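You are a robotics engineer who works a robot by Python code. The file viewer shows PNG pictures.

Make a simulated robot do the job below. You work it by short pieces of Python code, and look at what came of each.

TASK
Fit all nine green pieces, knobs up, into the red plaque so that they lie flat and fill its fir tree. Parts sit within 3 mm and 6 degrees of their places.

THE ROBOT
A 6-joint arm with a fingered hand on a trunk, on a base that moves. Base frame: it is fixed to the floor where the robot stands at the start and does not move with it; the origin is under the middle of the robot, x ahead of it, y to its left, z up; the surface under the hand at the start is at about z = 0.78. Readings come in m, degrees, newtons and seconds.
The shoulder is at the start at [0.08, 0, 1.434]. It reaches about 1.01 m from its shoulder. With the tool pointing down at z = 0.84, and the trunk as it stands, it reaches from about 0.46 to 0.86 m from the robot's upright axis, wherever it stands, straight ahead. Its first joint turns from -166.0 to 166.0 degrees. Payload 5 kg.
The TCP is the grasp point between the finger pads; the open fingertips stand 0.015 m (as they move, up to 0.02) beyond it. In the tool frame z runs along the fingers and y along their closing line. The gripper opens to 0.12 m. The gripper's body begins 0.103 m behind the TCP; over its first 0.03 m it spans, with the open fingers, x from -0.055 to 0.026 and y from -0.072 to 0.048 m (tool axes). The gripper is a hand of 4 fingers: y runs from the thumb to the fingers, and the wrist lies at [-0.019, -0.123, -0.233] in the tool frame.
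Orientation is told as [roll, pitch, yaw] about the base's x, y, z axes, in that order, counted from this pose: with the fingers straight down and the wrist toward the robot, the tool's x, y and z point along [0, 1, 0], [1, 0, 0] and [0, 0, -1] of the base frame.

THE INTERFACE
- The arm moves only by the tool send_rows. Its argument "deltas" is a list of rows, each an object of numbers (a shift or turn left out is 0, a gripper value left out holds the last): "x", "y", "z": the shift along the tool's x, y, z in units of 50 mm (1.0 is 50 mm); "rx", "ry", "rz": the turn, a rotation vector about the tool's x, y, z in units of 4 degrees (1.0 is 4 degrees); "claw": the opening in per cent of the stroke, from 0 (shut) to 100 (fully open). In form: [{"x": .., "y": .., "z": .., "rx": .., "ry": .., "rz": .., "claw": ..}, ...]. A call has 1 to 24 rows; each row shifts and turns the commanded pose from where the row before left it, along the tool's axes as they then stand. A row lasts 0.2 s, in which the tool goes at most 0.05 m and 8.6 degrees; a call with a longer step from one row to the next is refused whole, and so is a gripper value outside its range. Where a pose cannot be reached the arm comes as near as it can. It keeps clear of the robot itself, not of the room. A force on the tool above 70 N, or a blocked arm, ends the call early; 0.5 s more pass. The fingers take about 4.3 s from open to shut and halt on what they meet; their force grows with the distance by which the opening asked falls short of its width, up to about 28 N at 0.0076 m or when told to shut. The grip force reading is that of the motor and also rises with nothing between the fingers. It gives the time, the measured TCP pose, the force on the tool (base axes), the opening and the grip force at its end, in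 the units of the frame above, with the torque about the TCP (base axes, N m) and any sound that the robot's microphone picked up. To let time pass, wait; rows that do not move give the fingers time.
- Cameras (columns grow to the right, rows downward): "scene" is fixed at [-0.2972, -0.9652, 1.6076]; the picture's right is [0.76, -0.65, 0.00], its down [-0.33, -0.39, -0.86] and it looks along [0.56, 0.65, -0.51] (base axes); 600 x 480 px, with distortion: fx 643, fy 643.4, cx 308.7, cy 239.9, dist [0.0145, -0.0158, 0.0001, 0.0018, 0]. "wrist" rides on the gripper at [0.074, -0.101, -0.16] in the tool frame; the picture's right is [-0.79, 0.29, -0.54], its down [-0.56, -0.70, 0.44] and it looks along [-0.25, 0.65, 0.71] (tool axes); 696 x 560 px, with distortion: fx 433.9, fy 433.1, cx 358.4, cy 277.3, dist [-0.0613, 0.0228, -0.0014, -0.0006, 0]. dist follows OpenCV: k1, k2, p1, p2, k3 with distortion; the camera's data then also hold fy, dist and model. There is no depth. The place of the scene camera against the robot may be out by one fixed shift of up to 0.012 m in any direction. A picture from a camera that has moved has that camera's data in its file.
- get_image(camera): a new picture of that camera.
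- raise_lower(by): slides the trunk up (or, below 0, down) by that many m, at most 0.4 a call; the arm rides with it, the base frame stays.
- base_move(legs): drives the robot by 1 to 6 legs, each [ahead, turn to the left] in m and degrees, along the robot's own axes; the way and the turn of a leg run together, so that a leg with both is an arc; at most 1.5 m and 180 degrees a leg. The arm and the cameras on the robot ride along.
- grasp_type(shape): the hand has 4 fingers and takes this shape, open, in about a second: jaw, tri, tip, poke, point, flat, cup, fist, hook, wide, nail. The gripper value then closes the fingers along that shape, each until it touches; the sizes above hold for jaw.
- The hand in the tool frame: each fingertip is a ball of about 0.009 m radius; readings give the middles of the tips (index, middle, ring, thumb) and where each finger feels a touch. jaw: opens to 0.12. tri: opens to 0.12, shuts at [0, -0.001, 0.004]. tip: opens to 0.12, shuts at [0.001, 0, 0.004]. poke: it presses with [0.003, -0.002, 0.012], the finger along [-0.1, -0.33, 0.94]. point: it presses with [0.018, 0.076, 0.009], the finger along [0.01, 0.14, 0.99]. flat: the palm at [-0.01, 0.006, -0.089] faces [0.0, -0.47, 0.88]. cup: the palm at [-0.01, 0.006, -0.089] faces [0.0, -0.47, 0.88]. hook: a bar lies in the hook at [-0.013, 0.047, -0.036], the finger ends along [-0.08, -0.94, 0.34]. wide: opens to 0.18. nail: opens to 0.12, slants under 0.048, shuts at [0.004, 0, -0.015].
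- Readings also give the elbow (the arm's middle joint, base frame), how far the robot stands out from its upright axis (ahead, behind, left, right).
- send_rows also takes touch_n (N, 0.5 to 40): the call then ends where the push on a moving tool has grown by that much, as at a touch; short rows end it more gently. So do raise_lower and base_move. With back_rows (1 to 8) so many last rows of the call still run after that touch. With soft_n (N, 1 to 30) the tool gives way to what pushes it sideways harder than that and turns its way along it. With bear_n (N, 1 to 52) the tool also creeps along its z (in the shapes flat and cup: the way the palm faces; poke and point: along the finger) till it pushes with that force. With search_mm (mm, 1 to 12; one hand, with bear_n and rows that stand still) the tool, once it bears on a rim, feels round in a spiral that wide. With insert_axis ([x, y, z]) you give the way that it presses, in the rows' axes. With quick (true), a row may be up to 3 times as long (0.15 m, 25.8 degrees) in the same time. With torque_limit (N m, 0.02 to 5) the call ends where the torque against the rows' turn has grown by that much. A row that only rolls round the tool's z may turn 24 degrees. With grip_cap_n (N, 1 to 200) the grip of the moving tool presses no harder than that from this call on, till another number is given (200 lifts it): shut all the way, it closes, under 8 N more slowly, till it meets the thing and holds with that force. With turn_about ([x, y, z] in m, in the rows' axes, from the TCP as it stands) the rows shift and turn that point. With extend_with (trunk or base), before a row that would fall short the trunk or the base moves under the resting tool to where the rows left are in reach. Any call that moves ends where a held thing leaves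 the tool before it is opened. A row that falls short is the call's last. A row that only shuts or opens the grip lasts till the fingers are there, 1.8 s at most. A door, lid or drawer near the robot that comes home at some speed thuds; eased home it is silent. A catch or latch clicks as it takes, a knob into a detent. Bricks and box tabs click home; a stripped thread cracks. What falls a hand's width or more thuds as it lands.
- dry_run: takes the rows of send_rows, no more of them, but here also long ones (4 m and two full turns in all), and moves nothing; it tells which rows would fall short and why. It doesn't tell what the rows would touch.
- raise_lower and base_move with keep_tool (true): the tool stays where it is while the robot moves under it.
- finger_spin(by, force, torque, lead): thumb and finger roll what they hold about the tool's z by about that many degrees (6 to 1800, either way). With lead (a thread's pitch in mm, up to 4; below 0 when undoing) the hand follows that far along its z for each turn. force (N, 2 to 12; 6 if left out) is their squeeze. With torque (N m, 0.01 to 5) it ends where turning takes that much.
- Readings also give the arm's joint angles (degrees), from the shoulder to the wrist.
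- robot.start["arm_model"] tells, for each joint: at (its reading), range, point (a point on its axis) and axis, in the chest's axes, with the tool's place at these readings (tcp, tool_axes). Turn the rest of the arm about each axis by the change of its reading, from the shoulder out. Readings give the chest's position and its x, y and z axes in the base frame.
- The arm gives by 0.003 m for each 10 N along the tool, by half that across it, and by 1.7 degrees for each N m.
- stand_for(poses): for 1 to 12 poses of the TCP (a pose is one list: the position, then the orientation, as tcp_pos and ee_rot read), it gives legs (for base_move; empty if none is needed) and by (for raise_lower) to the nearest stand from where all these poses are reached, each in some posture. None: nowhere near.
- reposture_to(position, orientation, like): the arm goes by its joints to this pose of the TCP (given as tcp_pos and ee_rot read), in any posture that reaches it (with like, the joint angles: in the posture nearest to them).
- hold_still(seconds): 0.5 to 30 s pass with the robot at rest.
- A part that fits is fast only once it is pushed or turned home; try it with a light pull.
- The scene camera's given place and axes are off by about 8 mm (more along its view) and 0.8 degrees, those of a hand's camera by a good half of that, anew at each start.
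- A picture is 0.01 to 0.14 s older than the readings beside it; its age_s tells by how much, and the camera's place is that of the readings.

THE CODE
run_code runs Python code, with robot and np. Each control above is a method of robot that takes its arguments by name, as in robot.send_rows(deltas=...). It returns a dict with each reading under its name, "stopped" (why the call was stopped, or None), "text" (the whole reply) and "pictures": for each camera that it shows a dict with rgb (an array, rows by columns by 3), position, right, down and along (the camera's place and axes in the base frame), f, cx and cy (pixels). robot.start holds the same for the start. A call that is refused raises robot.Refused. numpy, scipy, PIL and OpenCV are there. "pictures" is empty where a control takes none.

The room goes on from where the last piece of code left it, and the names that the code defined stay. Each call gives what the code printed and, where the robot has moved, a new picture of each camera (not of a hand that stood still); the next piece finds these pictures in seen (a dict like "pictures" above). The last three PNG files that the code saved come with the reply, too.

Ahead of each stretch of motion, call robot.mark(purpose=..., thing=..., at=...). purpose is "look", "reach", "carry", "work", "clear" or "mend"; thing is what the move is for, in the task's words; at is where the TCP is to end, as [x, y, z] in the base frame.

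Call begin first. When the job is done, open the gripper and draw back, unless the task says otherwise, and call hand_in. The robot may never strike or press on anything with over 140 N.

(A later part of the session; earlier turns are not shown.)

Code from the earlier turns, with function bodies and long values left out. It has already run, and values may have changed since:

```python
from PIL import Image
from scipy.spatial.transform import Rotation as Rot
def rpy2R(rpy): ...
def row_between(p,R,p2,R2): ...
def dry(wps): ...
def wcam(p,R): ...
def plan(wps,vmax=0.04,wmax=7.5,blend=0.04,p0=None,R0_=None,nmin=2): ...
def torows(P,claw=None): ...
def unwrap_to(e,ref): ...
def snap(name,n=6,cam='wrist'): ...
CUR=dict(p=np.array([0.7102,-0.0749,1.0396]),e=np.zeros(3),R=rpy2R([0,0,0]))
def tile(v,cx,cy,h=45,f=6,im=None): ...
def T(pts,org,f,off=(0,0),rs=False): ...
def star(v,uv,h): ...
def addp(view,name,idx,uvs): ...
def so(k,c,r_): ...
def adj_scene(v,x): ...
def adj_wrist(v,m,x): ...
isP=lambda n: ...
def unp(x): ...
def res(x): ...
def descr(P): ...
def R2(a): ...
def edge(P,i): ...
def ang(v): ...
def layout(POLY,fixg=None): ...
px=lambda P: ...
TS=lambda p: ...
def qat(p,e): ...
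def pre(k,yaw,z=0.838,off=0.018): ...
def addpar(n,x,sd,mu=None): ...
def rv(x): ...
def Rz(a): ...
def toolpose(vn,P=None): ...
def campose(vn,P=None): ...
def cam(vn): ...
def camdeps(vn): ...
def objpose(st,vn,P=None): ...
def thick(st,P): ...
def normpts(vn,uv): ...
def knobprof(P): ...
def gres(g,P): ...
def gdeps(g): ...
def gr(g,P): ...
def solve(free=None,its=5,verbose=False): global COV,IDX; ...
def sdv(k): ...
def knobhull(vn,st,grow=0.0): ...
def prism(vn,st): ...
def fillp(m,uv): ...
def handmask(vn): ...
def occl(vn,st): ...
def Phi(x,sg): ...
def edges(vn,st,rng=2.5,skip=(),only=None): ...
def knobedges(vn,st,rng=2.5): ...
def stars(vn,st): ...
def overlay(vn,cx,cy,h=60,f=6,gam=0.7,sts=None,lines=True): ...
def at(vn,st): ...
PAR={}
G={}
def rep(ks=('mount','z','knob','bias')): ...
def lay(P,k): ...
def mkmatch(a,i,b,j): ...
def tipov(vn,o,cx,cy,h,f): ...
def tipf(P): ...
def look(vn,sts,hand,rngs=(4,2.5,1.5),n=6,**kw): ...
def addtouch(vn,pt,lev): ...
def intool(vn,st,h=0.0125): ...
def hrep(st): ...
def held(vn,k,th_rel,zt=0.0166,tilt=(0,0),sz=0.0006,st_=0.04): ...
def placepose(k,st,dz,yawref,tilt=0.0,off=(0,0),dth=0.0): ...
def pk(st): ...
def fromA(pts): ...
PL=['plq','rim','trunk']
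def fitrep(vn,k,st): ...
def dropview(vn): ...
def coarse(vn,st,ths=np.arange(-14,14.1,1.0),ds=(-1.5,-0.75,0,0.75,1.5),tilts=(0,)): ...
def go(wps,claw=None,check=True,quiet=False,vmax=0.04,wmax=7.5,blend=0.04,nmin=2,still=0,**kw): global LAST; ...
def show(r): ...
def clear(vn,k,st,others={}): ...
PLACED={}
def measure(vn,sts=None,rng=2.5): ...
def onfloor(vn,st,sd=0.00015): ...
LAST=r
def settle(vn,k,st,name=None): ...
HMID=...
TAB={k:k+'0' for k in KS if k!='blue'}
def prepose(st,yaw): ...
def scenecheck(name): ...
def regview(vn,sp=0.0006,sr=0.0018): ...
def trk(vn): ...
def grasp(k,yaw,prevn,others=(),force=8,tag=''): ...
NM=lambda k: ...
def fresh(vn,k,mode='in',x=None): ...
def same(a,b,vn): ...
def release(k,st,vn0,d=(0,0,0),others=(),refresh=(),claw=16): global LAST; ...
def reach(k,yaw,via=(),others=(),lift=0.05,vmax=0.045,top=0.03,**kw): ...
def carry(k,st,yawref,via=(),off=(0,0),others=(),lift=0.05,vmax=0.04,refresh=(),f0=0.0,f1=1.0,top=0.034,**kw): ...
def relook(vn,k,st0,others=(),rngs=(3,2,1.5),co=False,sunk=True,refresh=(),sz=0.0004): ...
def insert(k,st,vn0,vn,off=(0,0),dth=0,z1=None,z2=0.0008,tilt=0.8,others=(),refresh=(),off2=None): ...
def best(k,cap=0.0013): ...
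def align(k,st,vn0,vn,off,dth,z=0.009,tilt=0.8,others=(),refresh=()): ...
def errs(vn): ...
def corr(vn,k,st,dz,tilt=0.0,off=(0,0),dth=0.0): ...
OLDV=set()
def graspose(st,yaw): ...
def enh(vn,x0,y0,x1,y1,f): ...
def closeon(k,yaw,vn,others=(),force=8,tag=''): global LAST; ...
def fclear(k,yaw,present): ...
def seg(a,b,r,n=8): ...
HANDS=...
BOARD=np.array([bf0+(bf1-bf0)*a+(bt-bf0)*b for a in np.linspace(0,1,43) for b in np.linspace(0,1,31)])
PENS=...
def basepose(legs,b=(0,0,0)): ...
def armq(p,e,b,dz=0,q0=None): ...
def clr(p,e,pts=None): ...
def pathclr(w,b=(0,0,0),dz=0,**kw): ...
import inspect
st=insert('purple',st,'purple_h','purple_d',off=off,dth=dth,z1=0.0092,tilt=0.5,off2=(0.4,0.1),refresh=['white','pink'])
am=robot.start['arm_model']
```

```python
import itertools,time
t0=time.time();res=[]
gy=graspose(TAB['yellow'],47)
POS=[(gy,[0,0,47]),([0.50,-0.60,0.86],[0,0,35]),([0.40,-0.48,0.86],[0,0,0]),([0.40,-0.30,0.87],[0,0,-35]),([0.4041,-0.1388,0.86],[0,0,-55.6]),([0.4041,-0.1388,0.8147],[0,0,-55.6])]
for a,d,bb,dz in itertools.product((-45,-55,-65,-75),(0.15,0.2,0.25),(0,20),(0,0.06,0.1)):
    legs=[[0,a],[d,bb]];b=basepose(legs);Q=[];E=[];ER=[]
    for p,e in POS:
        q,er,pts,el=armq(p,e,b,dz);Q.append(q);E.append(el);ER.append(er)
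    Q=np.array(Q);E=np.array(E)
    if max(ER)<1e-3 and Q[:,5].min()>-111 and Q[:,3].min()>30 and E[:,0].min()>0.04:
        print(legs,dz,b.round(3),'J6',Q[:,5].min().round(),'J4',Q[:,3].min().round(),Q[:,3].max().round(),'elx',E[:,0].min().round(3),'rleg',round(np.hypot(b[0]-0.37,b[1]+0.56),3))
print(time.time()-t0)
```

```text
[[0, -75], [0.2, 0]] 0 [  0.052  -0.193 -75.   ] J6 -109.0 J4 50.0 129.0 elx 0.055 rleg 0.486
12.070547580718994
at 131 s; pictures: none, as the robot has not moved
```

```python
for legs in ([[0,-75],[0.2,0]],[[0,-75],[0.25,0]],[[0,-85],[0.22,25]],[[0,-90],[0.25,40]],[[0,-90],[0.2,40]],[[0,-90],[0.24,0],[0,50]],[[0,-80],[0.24,0],[0,40]],[[0,-65],[0.2,0]]):
  for dz in (0,0.05,0.1):
    b=basepose(legs);Q=[];E=[];ER=[]
    for p,e in POS:
        q,er,pts,el=armq(p,e,b,dz);Q.append(q);E.append(el);ER.append(er)
    Q=np.array(Q);E=np.array(E)
    print(legs,dz,b.round(3),'J6',Q[:,5].round(),'J4',Q[:,3].round(),'elx',E[:,0].round(2),'er',round(max(ER),4))
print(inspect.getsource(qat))
print(HANDS.round(3));print(PENS.round(3));print(BOARD.min(0),BOARD.max(0))
```

```text
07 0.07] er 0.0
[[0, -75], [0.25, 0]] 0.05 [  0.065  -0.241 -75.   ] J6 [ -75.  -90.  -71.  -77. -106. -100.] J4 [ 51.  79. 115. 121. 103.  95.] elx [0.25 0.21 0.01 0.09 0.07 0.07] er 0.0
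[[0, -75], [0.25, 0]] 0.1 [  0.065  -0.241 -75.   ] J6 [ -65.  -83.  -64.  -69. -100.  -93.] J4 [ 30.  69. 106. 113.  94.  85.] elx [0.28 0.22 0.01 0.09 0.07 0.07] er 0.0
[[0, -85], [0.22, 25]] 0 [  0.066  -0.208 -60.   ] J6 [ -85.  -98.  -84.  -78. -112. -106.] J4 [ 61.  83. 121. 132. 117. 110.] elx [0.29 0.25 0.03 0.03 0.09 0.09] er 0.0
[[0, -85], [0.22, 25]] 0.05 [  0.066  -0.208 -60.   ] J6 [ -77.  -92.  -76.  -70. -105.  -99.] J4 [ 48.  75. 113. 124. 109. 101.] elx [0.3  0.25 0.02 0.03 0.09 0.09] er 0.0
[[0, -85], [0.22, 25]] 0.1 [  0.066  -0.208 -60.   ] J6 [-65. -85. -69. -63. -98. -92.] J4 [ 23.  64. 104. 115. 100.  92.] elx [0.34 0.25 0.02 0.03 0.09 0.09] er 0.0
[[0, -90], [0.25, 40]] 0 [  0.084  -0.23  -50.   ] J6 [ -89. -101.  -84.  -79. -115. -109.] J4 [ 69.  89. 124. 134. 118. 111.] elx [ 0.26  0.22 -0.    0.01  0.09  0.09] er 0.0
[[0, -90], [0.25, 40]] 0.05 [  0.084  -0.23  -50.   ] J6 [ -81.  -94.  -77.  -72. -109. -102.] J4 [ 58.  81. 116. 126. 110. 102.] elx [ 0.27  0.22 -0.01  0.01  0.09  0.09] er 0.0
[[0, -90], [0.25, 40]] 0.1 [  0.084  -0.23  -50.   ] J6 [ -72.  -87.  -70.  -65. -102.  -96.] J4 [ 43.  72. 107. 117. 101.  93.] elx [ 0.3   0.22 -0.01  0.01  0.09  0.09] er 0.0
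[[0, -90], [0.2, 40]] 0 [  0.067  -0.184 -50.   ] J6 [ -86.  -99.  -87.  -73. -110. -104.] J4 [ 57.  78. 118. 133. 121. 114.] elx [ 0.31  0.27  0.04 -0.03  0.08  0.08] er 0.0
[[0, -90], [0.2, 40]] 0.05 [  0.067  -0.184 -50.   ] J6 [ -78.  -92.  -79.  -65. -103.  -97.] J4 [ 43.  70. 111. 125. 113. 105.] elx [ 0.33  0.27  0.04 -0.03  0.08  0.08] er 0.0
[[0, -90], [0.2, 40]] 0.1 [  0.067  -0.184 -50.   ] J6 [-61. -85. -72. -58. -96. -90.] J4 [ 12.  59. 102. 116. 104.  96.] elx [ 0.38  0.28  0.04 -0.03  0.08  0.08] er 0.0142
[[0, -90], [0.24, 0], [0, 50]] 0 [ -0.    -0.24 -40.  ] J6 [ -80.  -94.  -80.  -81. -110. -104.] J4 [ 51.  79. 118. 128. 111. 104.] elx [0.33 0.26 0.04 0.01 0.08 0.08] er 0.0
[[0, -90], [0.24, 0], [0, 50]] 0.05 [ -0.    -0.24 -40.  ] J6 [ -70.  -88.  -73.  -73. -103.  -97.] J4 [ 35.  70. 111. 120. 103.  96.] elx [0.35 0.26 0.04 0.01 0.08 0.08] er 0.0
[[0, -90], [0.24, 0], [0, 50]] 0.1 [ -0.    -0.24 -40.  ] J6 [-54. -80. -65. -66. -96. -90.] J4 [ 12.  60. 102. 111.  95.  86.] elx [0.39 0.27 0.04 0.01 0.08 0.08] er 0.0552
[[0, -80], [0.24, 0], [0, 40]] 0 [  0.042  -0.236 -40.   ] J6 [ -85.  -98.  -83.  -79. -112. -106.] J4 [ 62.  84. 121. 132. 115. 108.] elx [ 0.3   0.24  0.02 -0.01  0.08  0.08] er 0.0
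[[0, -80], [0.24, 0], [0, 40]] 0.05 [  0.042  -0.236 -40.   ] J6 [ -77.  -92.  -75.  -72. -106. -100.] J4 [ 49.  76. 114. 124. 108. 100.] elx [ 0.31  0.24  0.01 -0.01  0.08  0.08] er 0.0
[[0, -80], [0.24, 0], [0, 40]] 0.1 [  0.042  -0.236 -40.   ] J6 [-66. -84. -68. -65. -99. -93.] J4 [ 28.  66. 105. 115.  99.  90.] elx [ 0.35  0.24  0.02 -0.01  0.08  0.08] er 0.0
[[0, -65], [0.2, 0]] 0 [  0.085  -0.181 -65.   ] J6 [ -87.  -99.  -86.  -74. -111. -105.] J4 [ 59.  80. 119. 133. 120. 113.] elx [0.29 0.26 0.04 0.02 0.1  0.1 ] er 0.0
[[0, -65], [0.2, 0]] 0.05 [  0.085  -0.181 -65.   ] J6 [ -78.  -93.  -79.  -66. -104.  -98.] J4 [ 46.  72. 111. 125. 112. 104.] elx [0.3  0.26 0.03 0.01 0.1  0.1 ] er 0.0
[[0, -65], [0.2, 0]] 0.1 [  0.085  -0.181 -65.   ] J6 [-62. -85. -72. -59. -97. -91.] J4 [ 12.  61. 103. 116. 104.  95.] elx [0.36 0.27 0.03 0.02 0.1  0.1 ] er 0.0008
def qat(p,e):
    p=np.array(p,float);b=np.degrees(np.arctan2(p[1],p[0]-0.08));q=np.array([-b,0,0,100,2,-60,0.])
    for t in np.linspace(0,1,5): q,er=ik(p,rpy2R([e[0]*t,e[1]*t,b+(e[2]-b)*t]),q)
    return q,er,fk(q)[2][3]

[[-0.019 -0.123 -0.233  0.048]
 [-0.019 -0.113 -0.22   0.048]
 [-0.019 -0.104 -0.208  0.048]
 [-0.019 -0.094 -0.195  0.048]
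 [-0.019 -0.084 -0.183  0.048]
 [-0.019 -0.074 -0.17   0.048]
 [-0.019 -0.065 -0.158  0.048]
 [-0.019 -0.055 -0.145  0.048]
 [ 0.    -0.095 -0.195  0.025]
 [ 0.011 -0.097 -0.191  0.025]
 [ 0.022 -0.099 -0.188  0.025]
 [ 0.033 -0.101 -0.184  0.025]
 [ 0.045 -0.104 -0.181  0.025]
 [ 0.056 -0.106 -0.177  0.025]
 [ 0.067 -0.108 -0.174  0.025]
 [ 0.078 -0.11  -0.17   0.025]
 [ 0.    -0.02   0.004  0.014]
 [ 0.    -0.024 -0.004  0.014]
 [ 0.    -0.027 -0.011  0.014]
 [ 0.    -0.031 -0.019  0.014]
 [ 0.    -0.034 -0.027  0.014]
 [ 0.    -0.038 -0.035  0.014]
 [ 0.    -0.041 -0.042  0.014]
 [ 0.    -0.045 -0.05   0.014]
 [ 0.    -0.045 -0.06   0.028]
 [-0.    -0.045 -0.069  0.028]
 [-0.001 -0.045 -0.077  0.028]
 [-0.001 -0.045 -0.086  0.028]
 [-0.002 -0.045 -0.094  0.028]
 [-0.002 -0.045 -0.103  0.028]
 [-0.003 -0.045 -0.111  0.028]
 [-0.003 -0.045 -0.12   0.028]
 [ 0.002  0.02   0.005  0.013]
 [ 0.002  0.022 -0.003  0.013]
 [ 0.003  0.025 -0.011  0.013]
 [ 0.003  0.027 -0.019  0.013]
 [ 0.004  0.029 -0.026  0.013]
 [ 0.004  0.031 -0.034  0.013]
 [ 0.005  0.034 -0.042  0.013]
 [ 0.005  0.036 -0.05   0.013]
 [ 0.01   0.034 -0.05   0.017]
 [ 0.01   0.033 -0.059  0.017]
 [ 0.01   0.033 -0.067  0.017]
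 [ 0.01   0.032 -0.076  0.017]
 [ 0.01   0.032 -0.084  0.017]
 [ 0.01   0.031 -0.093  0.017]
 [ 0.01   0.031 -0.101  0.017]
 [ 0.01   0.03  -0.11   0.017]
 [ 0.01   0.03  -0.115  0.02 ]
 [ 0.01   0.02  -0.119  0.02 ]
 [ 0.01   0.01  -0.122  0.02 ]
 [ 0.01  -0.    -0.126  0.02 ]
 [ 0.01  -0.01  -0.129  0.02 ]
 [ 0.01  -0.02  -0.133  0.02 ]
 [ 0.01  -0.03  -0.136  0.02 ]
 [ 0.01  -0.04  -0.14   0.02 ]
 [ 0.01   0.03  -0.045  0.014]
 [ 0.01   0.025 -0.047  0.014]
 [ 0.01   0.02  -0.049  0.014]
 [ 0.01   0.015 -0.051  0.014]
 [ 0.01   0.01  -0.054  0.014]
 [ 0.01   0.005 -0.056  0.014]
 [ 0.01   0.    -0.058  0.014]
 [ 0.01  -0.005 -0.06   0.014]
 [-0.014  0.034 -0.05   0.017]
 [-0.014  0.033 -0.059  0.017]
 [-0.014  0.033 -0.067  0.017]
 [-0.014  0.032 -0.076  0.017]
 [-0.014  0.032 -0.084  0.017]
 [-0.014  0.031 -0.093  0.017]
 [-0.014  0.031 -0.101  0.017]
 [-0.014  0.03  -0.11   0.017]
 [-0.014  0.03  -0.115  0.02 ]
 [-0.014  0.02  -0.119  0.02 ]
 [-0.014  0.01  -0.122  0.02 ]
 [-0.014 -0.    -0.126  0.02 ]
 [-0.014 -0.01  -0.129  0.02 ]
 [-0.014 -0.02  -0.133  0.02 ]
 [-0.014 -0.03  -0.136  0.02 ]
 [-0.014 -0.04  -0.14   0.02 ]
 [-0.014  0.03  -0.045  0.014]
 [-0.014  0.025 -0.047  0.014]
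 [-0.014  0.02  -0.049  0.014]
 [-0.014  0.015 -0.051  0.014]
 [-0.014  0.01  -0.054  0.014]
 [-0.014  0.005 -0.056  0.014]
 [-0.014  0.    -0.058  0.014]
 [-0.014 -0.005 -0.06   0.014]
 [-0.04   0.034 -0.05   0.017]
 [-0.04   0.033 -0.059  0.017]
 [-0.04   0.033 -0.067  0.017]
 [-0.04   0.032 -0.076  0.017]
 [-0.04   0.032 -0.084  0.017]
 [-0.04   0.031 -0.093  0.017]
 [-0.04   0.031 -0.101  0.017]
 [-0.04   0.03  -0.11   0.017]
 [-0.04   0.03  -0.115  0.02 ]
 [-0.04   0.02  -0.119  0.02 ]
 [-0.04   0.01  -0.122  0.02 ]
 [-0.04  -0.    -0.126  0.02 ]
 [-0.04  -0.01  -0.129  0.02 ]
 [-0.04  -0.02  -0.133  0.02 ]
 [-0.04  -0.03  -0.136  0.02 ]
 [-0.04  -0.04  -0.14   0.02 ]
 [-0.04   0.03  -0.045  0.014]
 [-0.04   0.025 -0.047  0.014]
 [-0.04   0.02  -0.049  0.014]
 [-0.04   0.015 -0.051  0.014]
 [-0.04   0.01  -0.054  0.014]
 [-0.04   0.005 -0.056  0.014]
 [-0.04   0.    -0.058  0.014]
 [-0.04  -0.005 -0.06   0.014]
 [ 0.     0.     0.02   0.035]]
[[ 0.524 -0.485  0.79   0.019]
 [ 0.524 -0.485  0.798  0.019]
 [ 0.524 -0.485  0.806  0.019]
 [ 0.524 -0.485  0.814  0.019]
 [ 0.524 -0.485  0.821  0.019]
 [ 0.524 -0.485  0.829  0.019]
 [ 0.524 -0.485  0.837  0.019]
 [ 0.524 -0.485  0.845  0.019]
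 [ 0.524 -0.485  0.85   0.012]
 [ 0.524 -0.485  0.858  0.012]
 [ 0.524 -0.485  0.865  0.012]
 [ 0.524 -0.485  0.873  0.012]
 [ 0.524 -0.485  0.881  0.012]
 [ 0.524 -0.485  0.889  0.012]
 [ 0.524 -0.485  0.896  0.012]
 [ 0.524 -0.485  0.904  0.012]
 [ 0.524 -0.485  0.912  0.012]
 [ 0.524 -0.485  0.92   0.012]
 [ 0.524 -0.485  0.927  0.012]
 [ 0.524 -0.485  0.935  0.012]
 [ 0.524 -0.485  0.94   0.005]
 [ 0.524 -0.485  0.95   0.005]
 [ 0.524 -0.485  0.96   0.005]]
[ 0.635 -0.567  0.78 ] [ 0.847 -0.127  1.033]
at 131 s; pictures: none, as the robot has not moved
```

```python
def virt(p,e,b,dz):
    Rb=Rz(np.radians(b[2]));return np.r_[Rb.T@(np.array(p)-[b[0],b[1],dz]),e[0],e[1],e[2]-b[2]]
def vtest(legs,dz,yaw,ex=(0,0,0)):
    b=basepose(legs)+ex;g=graspose(TAB['yellow'],yaw);yp=yaw-102.6;p0=CUR['p']+[0,0,dz];e0=CUR['e']
    P=[virt(p0,e0,(0,0,legs[0][1]*f),dz) for f in(0.33,0.66,1)]+[virt(p0,e0,b,dz)]
    W=[((0.52,-0.28,0.93),(0,0,15)),((0.60,-0.43,0.95),(0,0,yaw-10)),(g+[0,0,0.14],(0,0,yaw)),(g,(0,0,yaw)),(g+[0,0,0.14],(0,0,yaw)),((0.60,-0.43,0.95),(0,0,yaw-20)),((0.5,-0.28,0.91),(0,0,yaw-60)),((0.45,-0.2,0.885),(0,0,yaw-85)),((0.404,-0.139,0.86),(0,0,yp)),((0.404,-0.139,0.814),(0,0,yp)),((0.40,-0.139,0.82),(0,0,yp-5)),((0.39,-0.139,0.82),(0,0,yp-8)),((0.37,-0.139,0.82),(0,0,yp-8)),((0.35,-0.139,0.82),(0,0,yp-8)),((0.33,-0.139,0.82),(0,0,yp-8))]
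    P+=[virt(p,e,b,dz) for p,e in W]
    return robot.dry_run(deltas=torows(np.array(P)))['text'].split('fingertips')[0][:420]
for legs,dz in (([[0,-75],[0.25,0]],0.05),([[0,-65],[0.22,0]],0.05),([[0,-85],[0.25,30]],0.05),([[0,-90],[0.25,45]],0.05),([[0,-55],[0.2,0]],0.05)):
    print(legs,dz,vtest(legs,dz,47))
```

```text
[[0, -75], [0.25, 0]] 0.05 would fall short: row 1, 2, 3, 4, 5, 6, 7, 8, 9, 10, 11, 12, 13, 14, 15, 16, 17, 18, 19 (row 1: the arm would meet the robot's body; short by 0.162 m and 21.0 degrees; no clear posture reaches the last pose from here; it does with the base -0.1 m ahead and 0.0 to the left; it does with the tool turned by [-3.0, 15.0, 0.0] degrees about the base axes; with extend_with the robot looks for a place from which the rows ar
[[0, -65], [0.22, 0]] 0.05 would fall short: row 1, 2, 3, 4, 5, 6, 7, 19 (row 1: the arm would meet the robot's body; short by 0.133 m and 17.0 degrees; no clear posture reaches the last pose from here; it does with the base -0.1 m ahead and 0.0 to the left; it does with the tool turned by [0.0, 15.0, 0.0] degrees about the base axes; with extend_with the robot looks for a place from which the rows are in reach)

[[0, -85], [0.25, 30]] 0.05 would fall short: row 1, 2, 3, 4, 5, 6, 7 (row 1: the arm would meet the robot's body; short by 0.191 m and 24.0 degrees; another posture of the arm reaches the last pose; with extend_with the robot looks for a place from which the rows are in reach)

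[[0, -90], [0.25, 45]] 0.05 would fall short: row 1, 2, 3, 4, 5, 6, 11, 12, 13, 14, 15, 16, 17, 18, 19 (row 1: the arm would meet the robot's body; short by 0.205 m and 26.0 degrees; another posture of the arm reaches the last pose; with extend_with the robot looks for a place from which the rows are in reach)

[[0, -55], [0.2, 0]] 0.05 would fall short: row 1, 2, 3, 4, 5, 6, 11, 12, 13, 14, 15, 16, 17, 18, 19 (row 1: the arm would meet the robot's body; short by 0.102 m and 13.0 degrees; another posture of the arm reaches the last pose; with extend_with the robot looks for a place from which the rows are in reach)
at 131 s; pictures: scene, wrist
```

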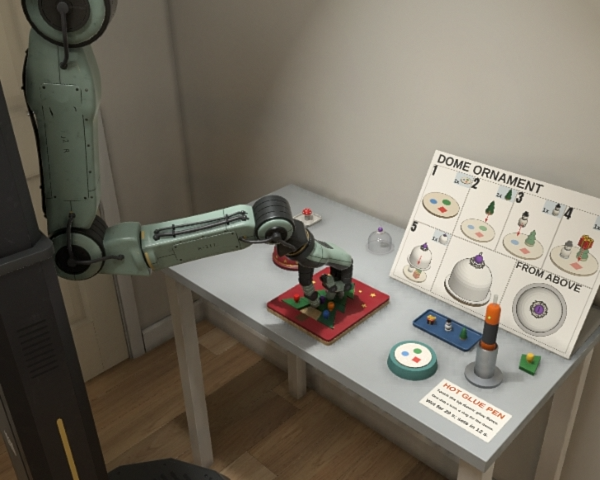

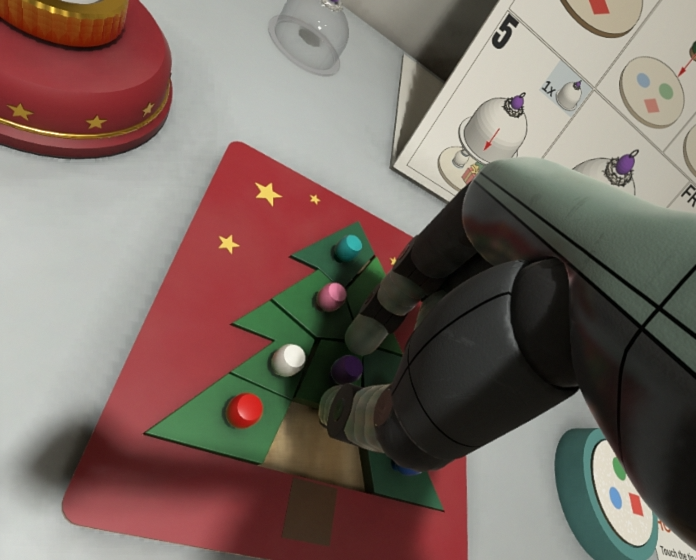

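```python
def vtest(legs,dz,yaw,ex=(0,0,0),keep=True):
    b=basepose(legs)+ex;g=graspose(TAB['yellow'],yaw);yp=yaw-102.6
    if keep:
        p0=np.array([0.56,-0.30,0.94]);e0=[0,0,15]
        P=[virt(p0,e0,(0,0,legs[0][1]*f),dz) for f in(0,0.33,0.66,1)]+[virt(p0,e0,b,dz)]
        W=[((0.60,-0.43,0.95),(0,0,yaw-10)),(g+[0,0,0.14],(0,0,yaw))]
    else:
        P=[];W=[((0.3,-0.70,0.88),(0,0,-25)),((0.5,-0.64,0.88),(0,0,20)),(g+[0,0,0.06],(0,0,yaw))]
    W+=[(g,(0,0,yaw)),(g+[0,0,0.14],(0,0,yaw)),((0.60,-0.43,0.95),(0,0,yaw-20)),((0.5,-0.28,0.91),(0,0,yaw-60)),((0.45,-0.2,0.885),(0,0,yaw-85)),((0.404,-0.139,0.86),(0,0,yp)),((0.404,-0.139,0.814),(0,0,yp)),((0.40,-0.139,0.82),(0,0,yp-5)),((0.39,-0.139,0.82),(0,0,yp-8)),((0.37,-0.139,0.82),(0,0,yp-8)),((0.35,-0.139,0.82),(0,0,yp-8)),((0.33,-0.139,0.82),(0,0,yp-8))]
    P+=[virt(p,e,b,dz) for p,e in W]
    return 'place row %d; '%(len(P)-5)+robot.dry_run(deltas=torows(np.array(P)))['text'].split('fingertips')[0][:170].strip()
for legs,dz in (([[0,-75],[0.25,0]],0.05),([[0,-75],[0.2,0]],0.05),([[0,-70],[0.22,0]],0.05),([[0,-65],[0.22,0]],0.05),([[0,-85],[0.25,30]],0.05),([[0,-85],[0.27,30]],0.05)):
    for keep in(True,False): print(legs,dz,keep,vtest(legs,dz,47,keep=keep))
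```

```text
[[0, -75], [0.25, 0]] 0.05 True place row 14; would fall short: row 16, 17, 18, 19 (row 16: the arm would meet the robot's body; short by 0.009 m and 3.0 degrees; no clear posture reaches the last pose from here; it
[[0, -75], [0.25, 0]] 0.05 False place row 10; would fall short: row 12, 13, 14, 15 (row 12: the arm would meet the robot's body; short by 0.008 m and 2.0 degrees; no clear posture reaches the last pose from here; it
[[0, -75], [0.2, 0]] 0.05 True place row 14; would fall short: row 19 (row 19: the arm would meet the robot's body; short by 0.015 m and 0.0 degrees; no clear posture reaches the last pose from here; it does with th
[[0, -75], [0.2, 0]] 0.05 False place row 10; would fall short: row 15 (row 15: the arm would meet the robot's body; short by 0.015 m and 0.0 degrees; no clear posture reaches the last pose from here; it does with th
[[0, -70], [0.22, 0]] 0.05 True place row 14; would fall short: row 19 (row 19: the arm would meet the robot's body; short by 0.02 m and 0.0 degrees; no clear posture reaches the last pose from here; it does with the
[[0, -70], [0.22, 0]] 0.05 False place row 10; would fall short: row 15 (row 15: the arm would meet the robot's body; short by 0.021 m and 0.0 degrees; no clear posture reaches the last pose from here; it does with th
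[[0, -65], [0.22, 0]] 0.05 True place row 14; would fall short: row 19 (row 19: the arm would meet the robot's body; short by 0.006 m and 0.0 degrees; no clear posture reaches the last pose from here; it does with th
[[0, -65], [0.22, 0]] 0.05 False place row 10; would fall short: row 15 (row 15: the arm would meet the robot's body; short by 0.009 m and 0.0 degrees; no clear posture reaches the last pose from here; it does with th
[[0, -85], [0.25, 30]] 0.05 True place row 14; every row is in reach
[[0, -85], [0.25, 30]] 0.05 False place row 10; every row is in reach
[[0, -85], [0.27, 30]] 0.05 True place row 14; every row is in reach
[[0, -85], [0.27, 30]] 0.05 False place row 10; every row is in reach
at 131 s; pictures: scene, wrist
```

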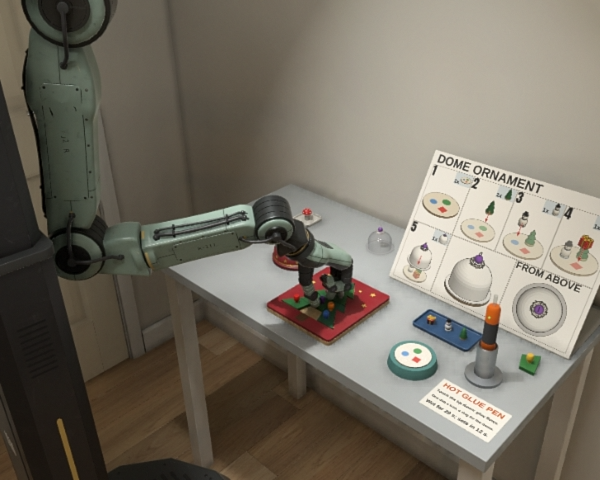

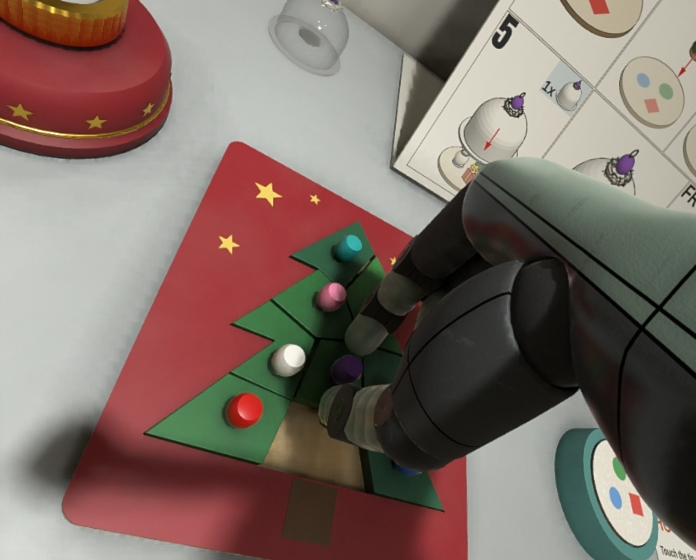

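```python
LEGS=[[0,-85],[0.23,27]];B=basepose(LEGS);print(B)
for ex in ((0,0,0),(0.02,0,-4),(-0.02,0.02,4),(0,-0.02,-4),(0.02,0.02,4)): print(ex,vtest(LEGS,0.05,47,ex))
sv=dict(CUR);CUR['p']=sv['p']+[0,0,0.05]
print(pathclr([((0.56,-0.30,0.94),(0,0,15))],dz=0.05))
CUR['p']=np.array([0.56,-0.30,0.94]);CUR['e']=np.array([0,0,15.])
for yaw in(45,50):
  p=prepose(TAB['yellow'],yaw)
  for zz in (0.94,0.96,0.98):
    w=[((0.605,-0.44,zz+0.01),(0,0,yaw-20)),((p[0],p[1],zz),(0,0,yaw-5)),(p+[0,0,0.04],(0,0,yaw)),(p,(0,0,yaw))]
    print(yaw,zz,pathclr(w,B,0.05,vmax=0.03,blend=[0.05,0.03,0.02]))
CUR.update(sv)
```

```text
[  0.07230694  -0.21610268 -58.        ]
(0, 0, 0) place row 14; every row is in reach
(0.02, 0, -4) place row 14; every row is in reach
(-0.02, 0.02, 4) place row 14; every row is in reach
(0, -0.02, -4) place row 14; every row is in reach
(0.02, 0.02, 4) place row 14; every row is in reach
[(272, 169, -68), (252, 160, -71), (225, 150, -75), (201, 142, -79), (177, 134, -82), (155, 126, -84), (142, 121, -86), (137, 119, -86)]
45 0.94 [(131, 118, -80), (117, 115, -82), (92, 112, -83), (69, 108, -85), (49, 105, -87), (35, 101, -89), (32, 98, -91), (41, 96, -92), (51, 91, -94), (57, 77, -92), (51, 62, -89), (50, 46, -85), (50, 36, -82), (50, 32, -81)]
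45 0.96 [(131, 118, -80), (116, 117, -82), (93, 116, -85), (72, 114, -87), (56, 113, -90), (45, 111, -92), (41, 108, -94), (45, 105, -96), (55, 96, -96), (57, 80, -93), (52, 64, -89), (50, 47, -86), (50, 36, -83), (50, 32, -81)]
45 0.98 [(131, 119, -81), (118, 119, -83), (95, 120, -86), (76, 121, -89), (61, 121, -91), (50, 121, -94), (45, 119, -96), (47, 117, -98), (54, 111, -98), (57, 95, -96), (57, 79, -93), (52, 63, -89), (50, 47, -86), (50, 36, -82), (50, 32, -81)]
50 0.94 [(131, 118, -80), (117, 115, -82), (91, 112, -84), (67, 108, -87), (48, 105, -89), (35, 101, -91), (33, 98, -93), (42, 95, -95), (51, 90, -96), (57, 76, -94), (52, 61, -91), (50, 46, -87), (50, 35, -84), (50, 31, -83)]
50 0.96 [(131, 118, -80), (116, 117, -83), (92, 116, -86), (71, 114, -89), (55, 113, -91), (45, 111, -94), (41, 108, -96), (45, 105, -98), (55, 95, -98), (57, 79, -95), (52, 63, -91), (50, 47, -88), (50, 35, -84), (50, 31, -83)]
50 0.98 [(132, 119, -81), (118, 119, -83), (95, 120, -87), (76, 121, -90), (61, 121, -93), (50, 121, -96), (46, 119, -98), (47, 117, -100), (55, 110, -100), (57, 95, -98), (57, 79, -95), (52, 63, -91), (50, 47, -87), (50, 35, -84), (50, 31, -83)]
at 131 s; pictures: scene, wrist
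```

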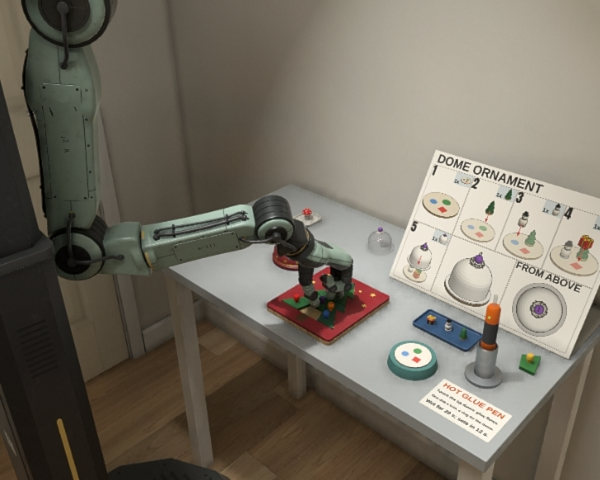

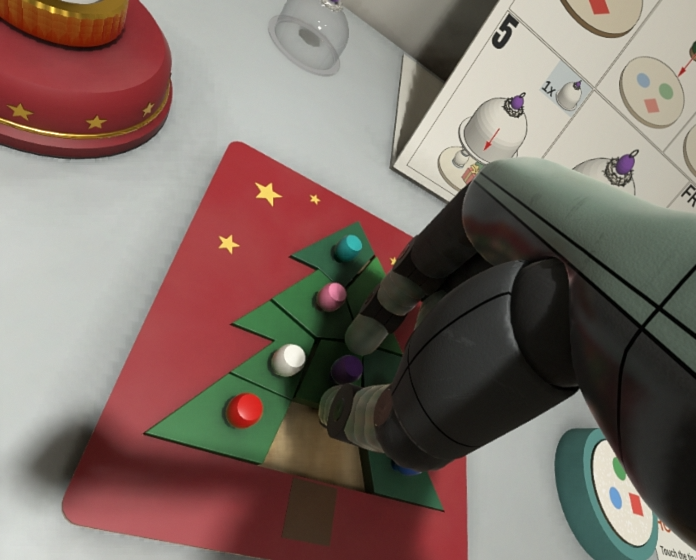

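```python
robot.mark(purpose='clear',thing=NM('purple'),at=(CUR['p']+[0,0,0.05]).tolist())
r=robot.raise_lower(by=0.05);LAST=r;show(r)
CUR['p']=CUR['p']+[0,0,0.05];print((np.array(r['tcp_pos'])-CUR['p'])*1e3)
def survey(vn,ks,cx=335,cy=385,h=110,f=4,hand=None,r0=4):
    v=look(vn,PL+list(PLACED.values()),[HMID] if hand is None else hand);old=dict(PLACED)
    for kk in ks: fresh(vn,kk)
    measure(vn,PL,r0);solve(['v:'+vn])
    for rng in(3,2,1.5): o=measure(vn,rng=rng);solve(['v:'+vn]+['p:'+PLACED[kk] for kk in ks])
    for kk in ks:
        if sum(o[PLACED[kk]])<=14:
            for t_ in 'ek': G.pop((t_,vn,PLACED[kk]),None)
            v['sts'].remove(PLACED[kk]);PAR.pop('p:'+PLACED[kk]);PLACED[kk]=old[kk];v['sts'].append(old[kk])
    solve(its=3);print(o);trk(vn)
    for kk in ks:
        if PLACED[kk]!=old[kk]: fitrep(vn,kk,PLACED[kk])
    Image.fromarray(np.hstack([overlay(vn,cx,cy,h,f,0.6),overlay(vn,cx,cy,h,f,0.6,lines=False)])).save('a.png')
survey('up1',list(PLACED),290,410,110,4)
best('yellow')
```

```text
{'stopped': None, 't': 132.1, 'tcp_pos': [0.4375, -0.1372, 0.8653], 'ee_rot': [0.3, -0.3, -5.8], 'contact_force': [-0.4, 0.2, -0.6], 'width': 0.0211, 'gripper_force': 0.1, 'fingertips': [[0.0026, 0.0192, 0.0053], [-0.0006, -0.0202, 0.0042]], 'joint angles': [32.1, -15.1, 0.0, 114.6, 17.2, -66.3, -28.4], 'chest position': [0.0005, -0.0017, 1.4833]}
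[1.25926893 0.34585561 0.8870789 ]
{'plq': (8, 4), 'rim': 47, 'trunk': 20, 'blueP_up1': (24, 36), 'orangeP_up1': (6, 0), 'tealP_up1': (24, 22), 'greyP_up1': (25, 22), 'redP_up1': (39, 40), 'pinkP_up1': (25, 26), 'whiteP_up1': (38, 36), 'purpleP_up1': (25, 33)}
up1 fit-cmd [ 0.4 -0.   0.9] fit-read [-0.8 -0.4 -0. ] rot-cmd [-0.16  0.05  0.05]
blue offset mm [-0.24  0.11] turn -0.60 bottom over floor [0. 0. 0. 0.]
teal offset mm [-0.32  0.82] turn -0.08 bottom over floor [0. 0. 0. 0. 0.]
grey offset mm [ 0.07 -0.07] turn 0.01 bottom over floor [0. 0. 0. 0. 0. 0.]
red offset mm [-0.23  0.69] turn 0.22 bottom over floor [0. 0. 0. 0.]
pink offset mm [0.09 0.53] turn 0.29 bottom over floor [0. 0. 0. 0. 0.]
white offset mm [-0.59  0.79] turn -0.40 bottom over floor [0. 0. 0. 0. 0. 0.]
purple offset mm [ 0.09 -0.46] turn -3.33 bottom over floor [0. 0. 0. 0.]
best [-0.17  0.24 -0.4 ] clear [0.48 0.85 1.36 1.69 1.38 1.26 2.22 0.42]
at 132 s; pictures: scene, wrist, a.png
```

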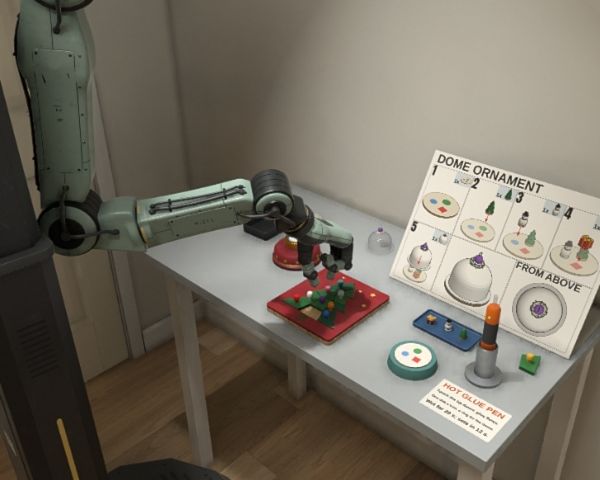

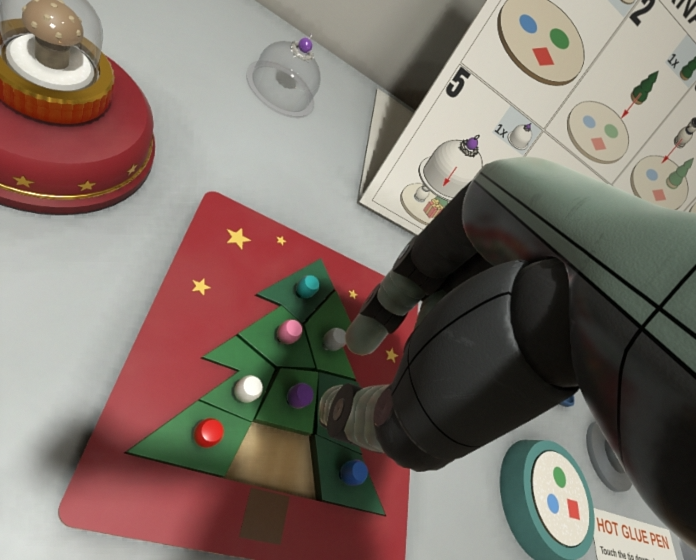

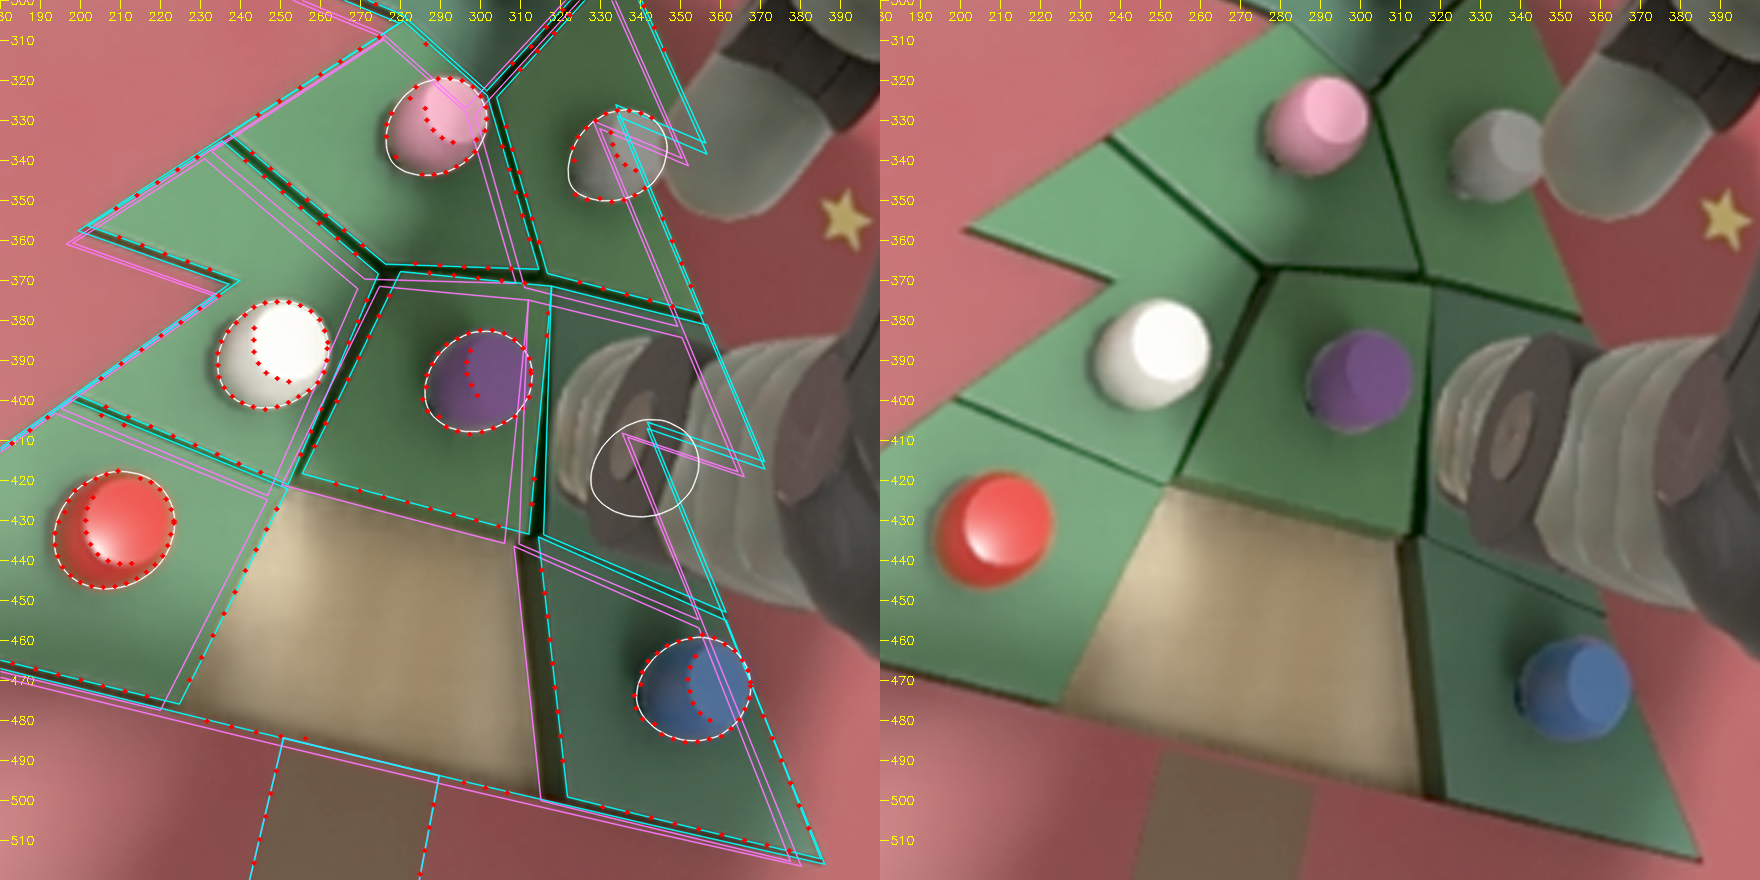

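```python
robot.mark(purpose='reach',thing=NM('yellow'),at=graspose(TAB['yellow'],46).tolist())
go([((0.56,-0.30,0.94),(0,0,15))],vmax=0.045)
r=robot.base_move(legs=LEGS,keep_tool=True);LAST=r;print(r['text'])
```

```text
rows 7 err mm [3.  0.4 2. ] deg [ 0.  -0.1  0.1]
{'stopped': None, 't': 133.9, 'tcp_pos': [0.563, -0.2996, 0.942], 'ee_rot': [0.0, -0.1, 15.1], 'contact_force': [0.0, -1.1, 0.6], 'width': 0.0211, 'gripper_force': 0.1, 'fingertips': [[0.0026, 0.0192, 0.0053], [-0.0006, -0.0202, 0.0042]], 'joint angles': [43.6, 19.4, 0.0, 87.6, 31.1, -86.4, -54.9], 'chest position': [0.0006, -0.0018, 1.4833]}
t: 151.2
tcp_pos: [0.5606, -0.3031, 0.9414]
ee_rot: [0.0, 0.0, 15.3]
contact_force: [0.6, -0.1, 0.2]
torque: [-0.01, -0.01, -0.01]
width: 0.0211
gripper_force: 0.1
shape: tip
fingertips: [[0.0026, 0.0192, 0.0053], [-0.0125, -0.0039, -0.0559], [-0.0331, -0.0083, -0.0658], [-0.0006, -0.0202, 0.0042]]
joint angles: [-46.3, -3.8, 0.0, 117.4, 16.0, -80.1, -24.9]
elbow: [0.1288, -0.2879, 1.074]
trunk travel left (down, up): [-0.762, 0.078]
robot x, y, heading: [0.0717, -0.2189, -57.8]
stands out: [0.396, 0.296, 0.423, 0.338]
chest position: [0.0728, -0.2177, 1.4819]
chest axes: [[0.5314, -0.8471, 0.0002], [0.8471, 0.5314, 0.0], [-0.0001, 0.0002, 1.0]]
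at 151 s; pictures: scene, wrist
```

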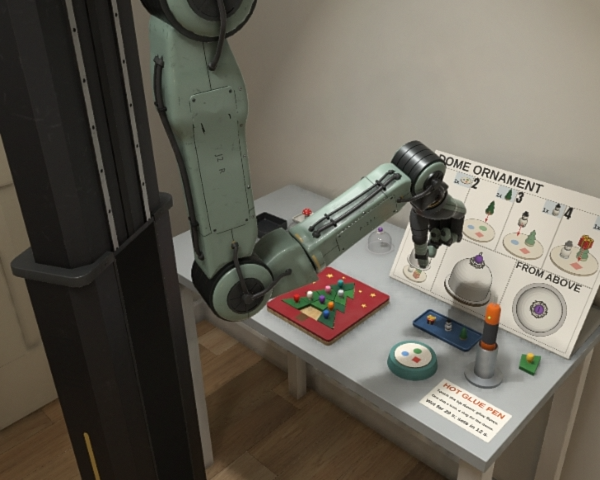

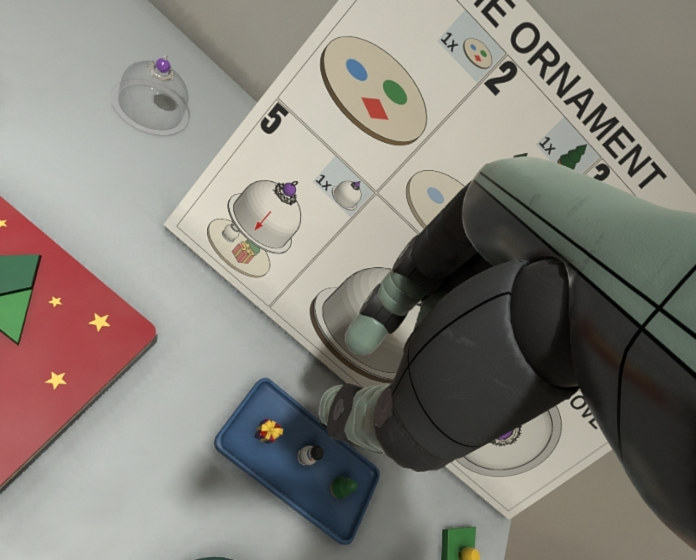

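```python
import re
B=np.array([0.0725,-0.218,-57.9]);DZ=0.0486
def cmdpose(n=12):
    R=rpy2R(LAST['ee_rot']);T=np.array(LAST['fingertips']);rng=np.random.default_rng(0);A_=[];Bb=[]
    for i in range(n):
        d=rng.uniform(-0.03,0.03,3);d[2]=-abs(d[2])*0.5
        t=robot.dry_run(deltas=[{'x':d[0]/0.05,'y':d[1]/0.05,'z':d[2]/0.05}])['text']
        if 'every row' not in t: continue
        F=np.array(eval(t.split('(base frame):')[1].split('\n')[0]));A_+=list(T+d);Bb+=list(F)
    A_=np.array(A_);Bb=np.array(Bb);Rr,_=Rot.align_vectors(Bb-Bb.mean(0),A_-A_.mean(0));Rm=Rr.as_matrix()
    e=Rot.from_matrix(Rm@rpy2R([0,0,0]).T).as_euler('xyz',degrees=True)
    return Bb.mean(0)-Rm@A_.mean(0),e
pc,ec=cmdpose(20);print(pc,ec,LAST['tcp_pos'],LAST['ee_rot'])
```

```text
[ 0.56116369 -0.30279017  0.94218482] [-0.02780892 -0.08820983 14.69419638] [0.5606, -0.3031, 0.9414] [0.0, 0.0, 15.3]
at 151 s; pictures: scene, wrist
```

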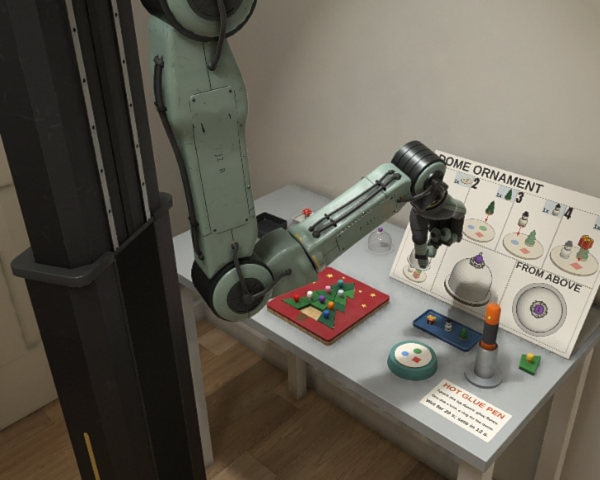

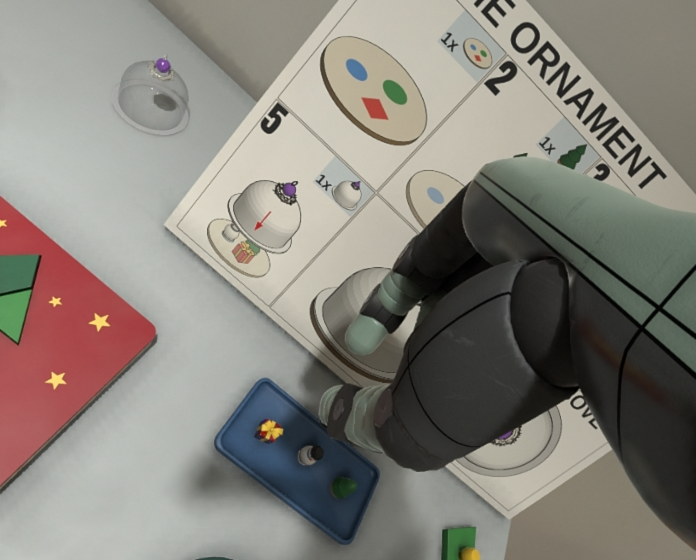

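```python
def cmdpose(n=12,s=0.1):
    T=np.array(LAST['fingertips']);rng=np.random.default_rng(1);A_=[];Bb=[]
    for i in range(n):
        d=rng.uniform(-s,s,3)
        t=robot.dry_run(deltas=[{'x':d[0]/0.05,'y':d[1]/0.05,'z':d[2]/0.05}])['text']
        if 'every row' not in t: continue
        F=np.array(eval(t.split('(base frame):')[1].split('\n')[0]));A_+=list(T+d);Bb+=list(F)
    A_=np.array(A_);Bb=np.array(Bb);Rr,_=Rot.align_vectors(Bb-Bb.mean(0),A_-A_.mean(0));Rm=Rr.as_matrix()
    e=Rot.from_matrix(Rm@rpy2R([0,0,0]).T).as_euler('xyz',degrees=True);p=Bb.mean(0)-Rm@A_.mean(0);print(len(A_),'rms',np.std(A_@Rm.T+p-Bb)*1e3)
    return p,e
pc,ec=cmdpose(24);print(pc,ec)
CUR['p']=pc.copy();CUR['e']=ec.copy();CUR['R']=rpy2R(ec)
print(type(OLDV),OLDV)
v=look('b1',PL+[TAB['yellow'],PLACED['teal'],PLACED['grey']],[HMID])
Image.fromarray(np.hstack([overlay('b1',90,320,90,4,0.7),overlay('b1',460,515,45,8,0.7)])).save('a.png')
```

```text
96 rms 0.43787069714830024
[ 0.56103787 -0.30291435  0.94224767] [-0.05738109 -0.08488155 15.24386222]
<class 'set'> set()
at 151 s; pictures: scene, wrist, a.png
```

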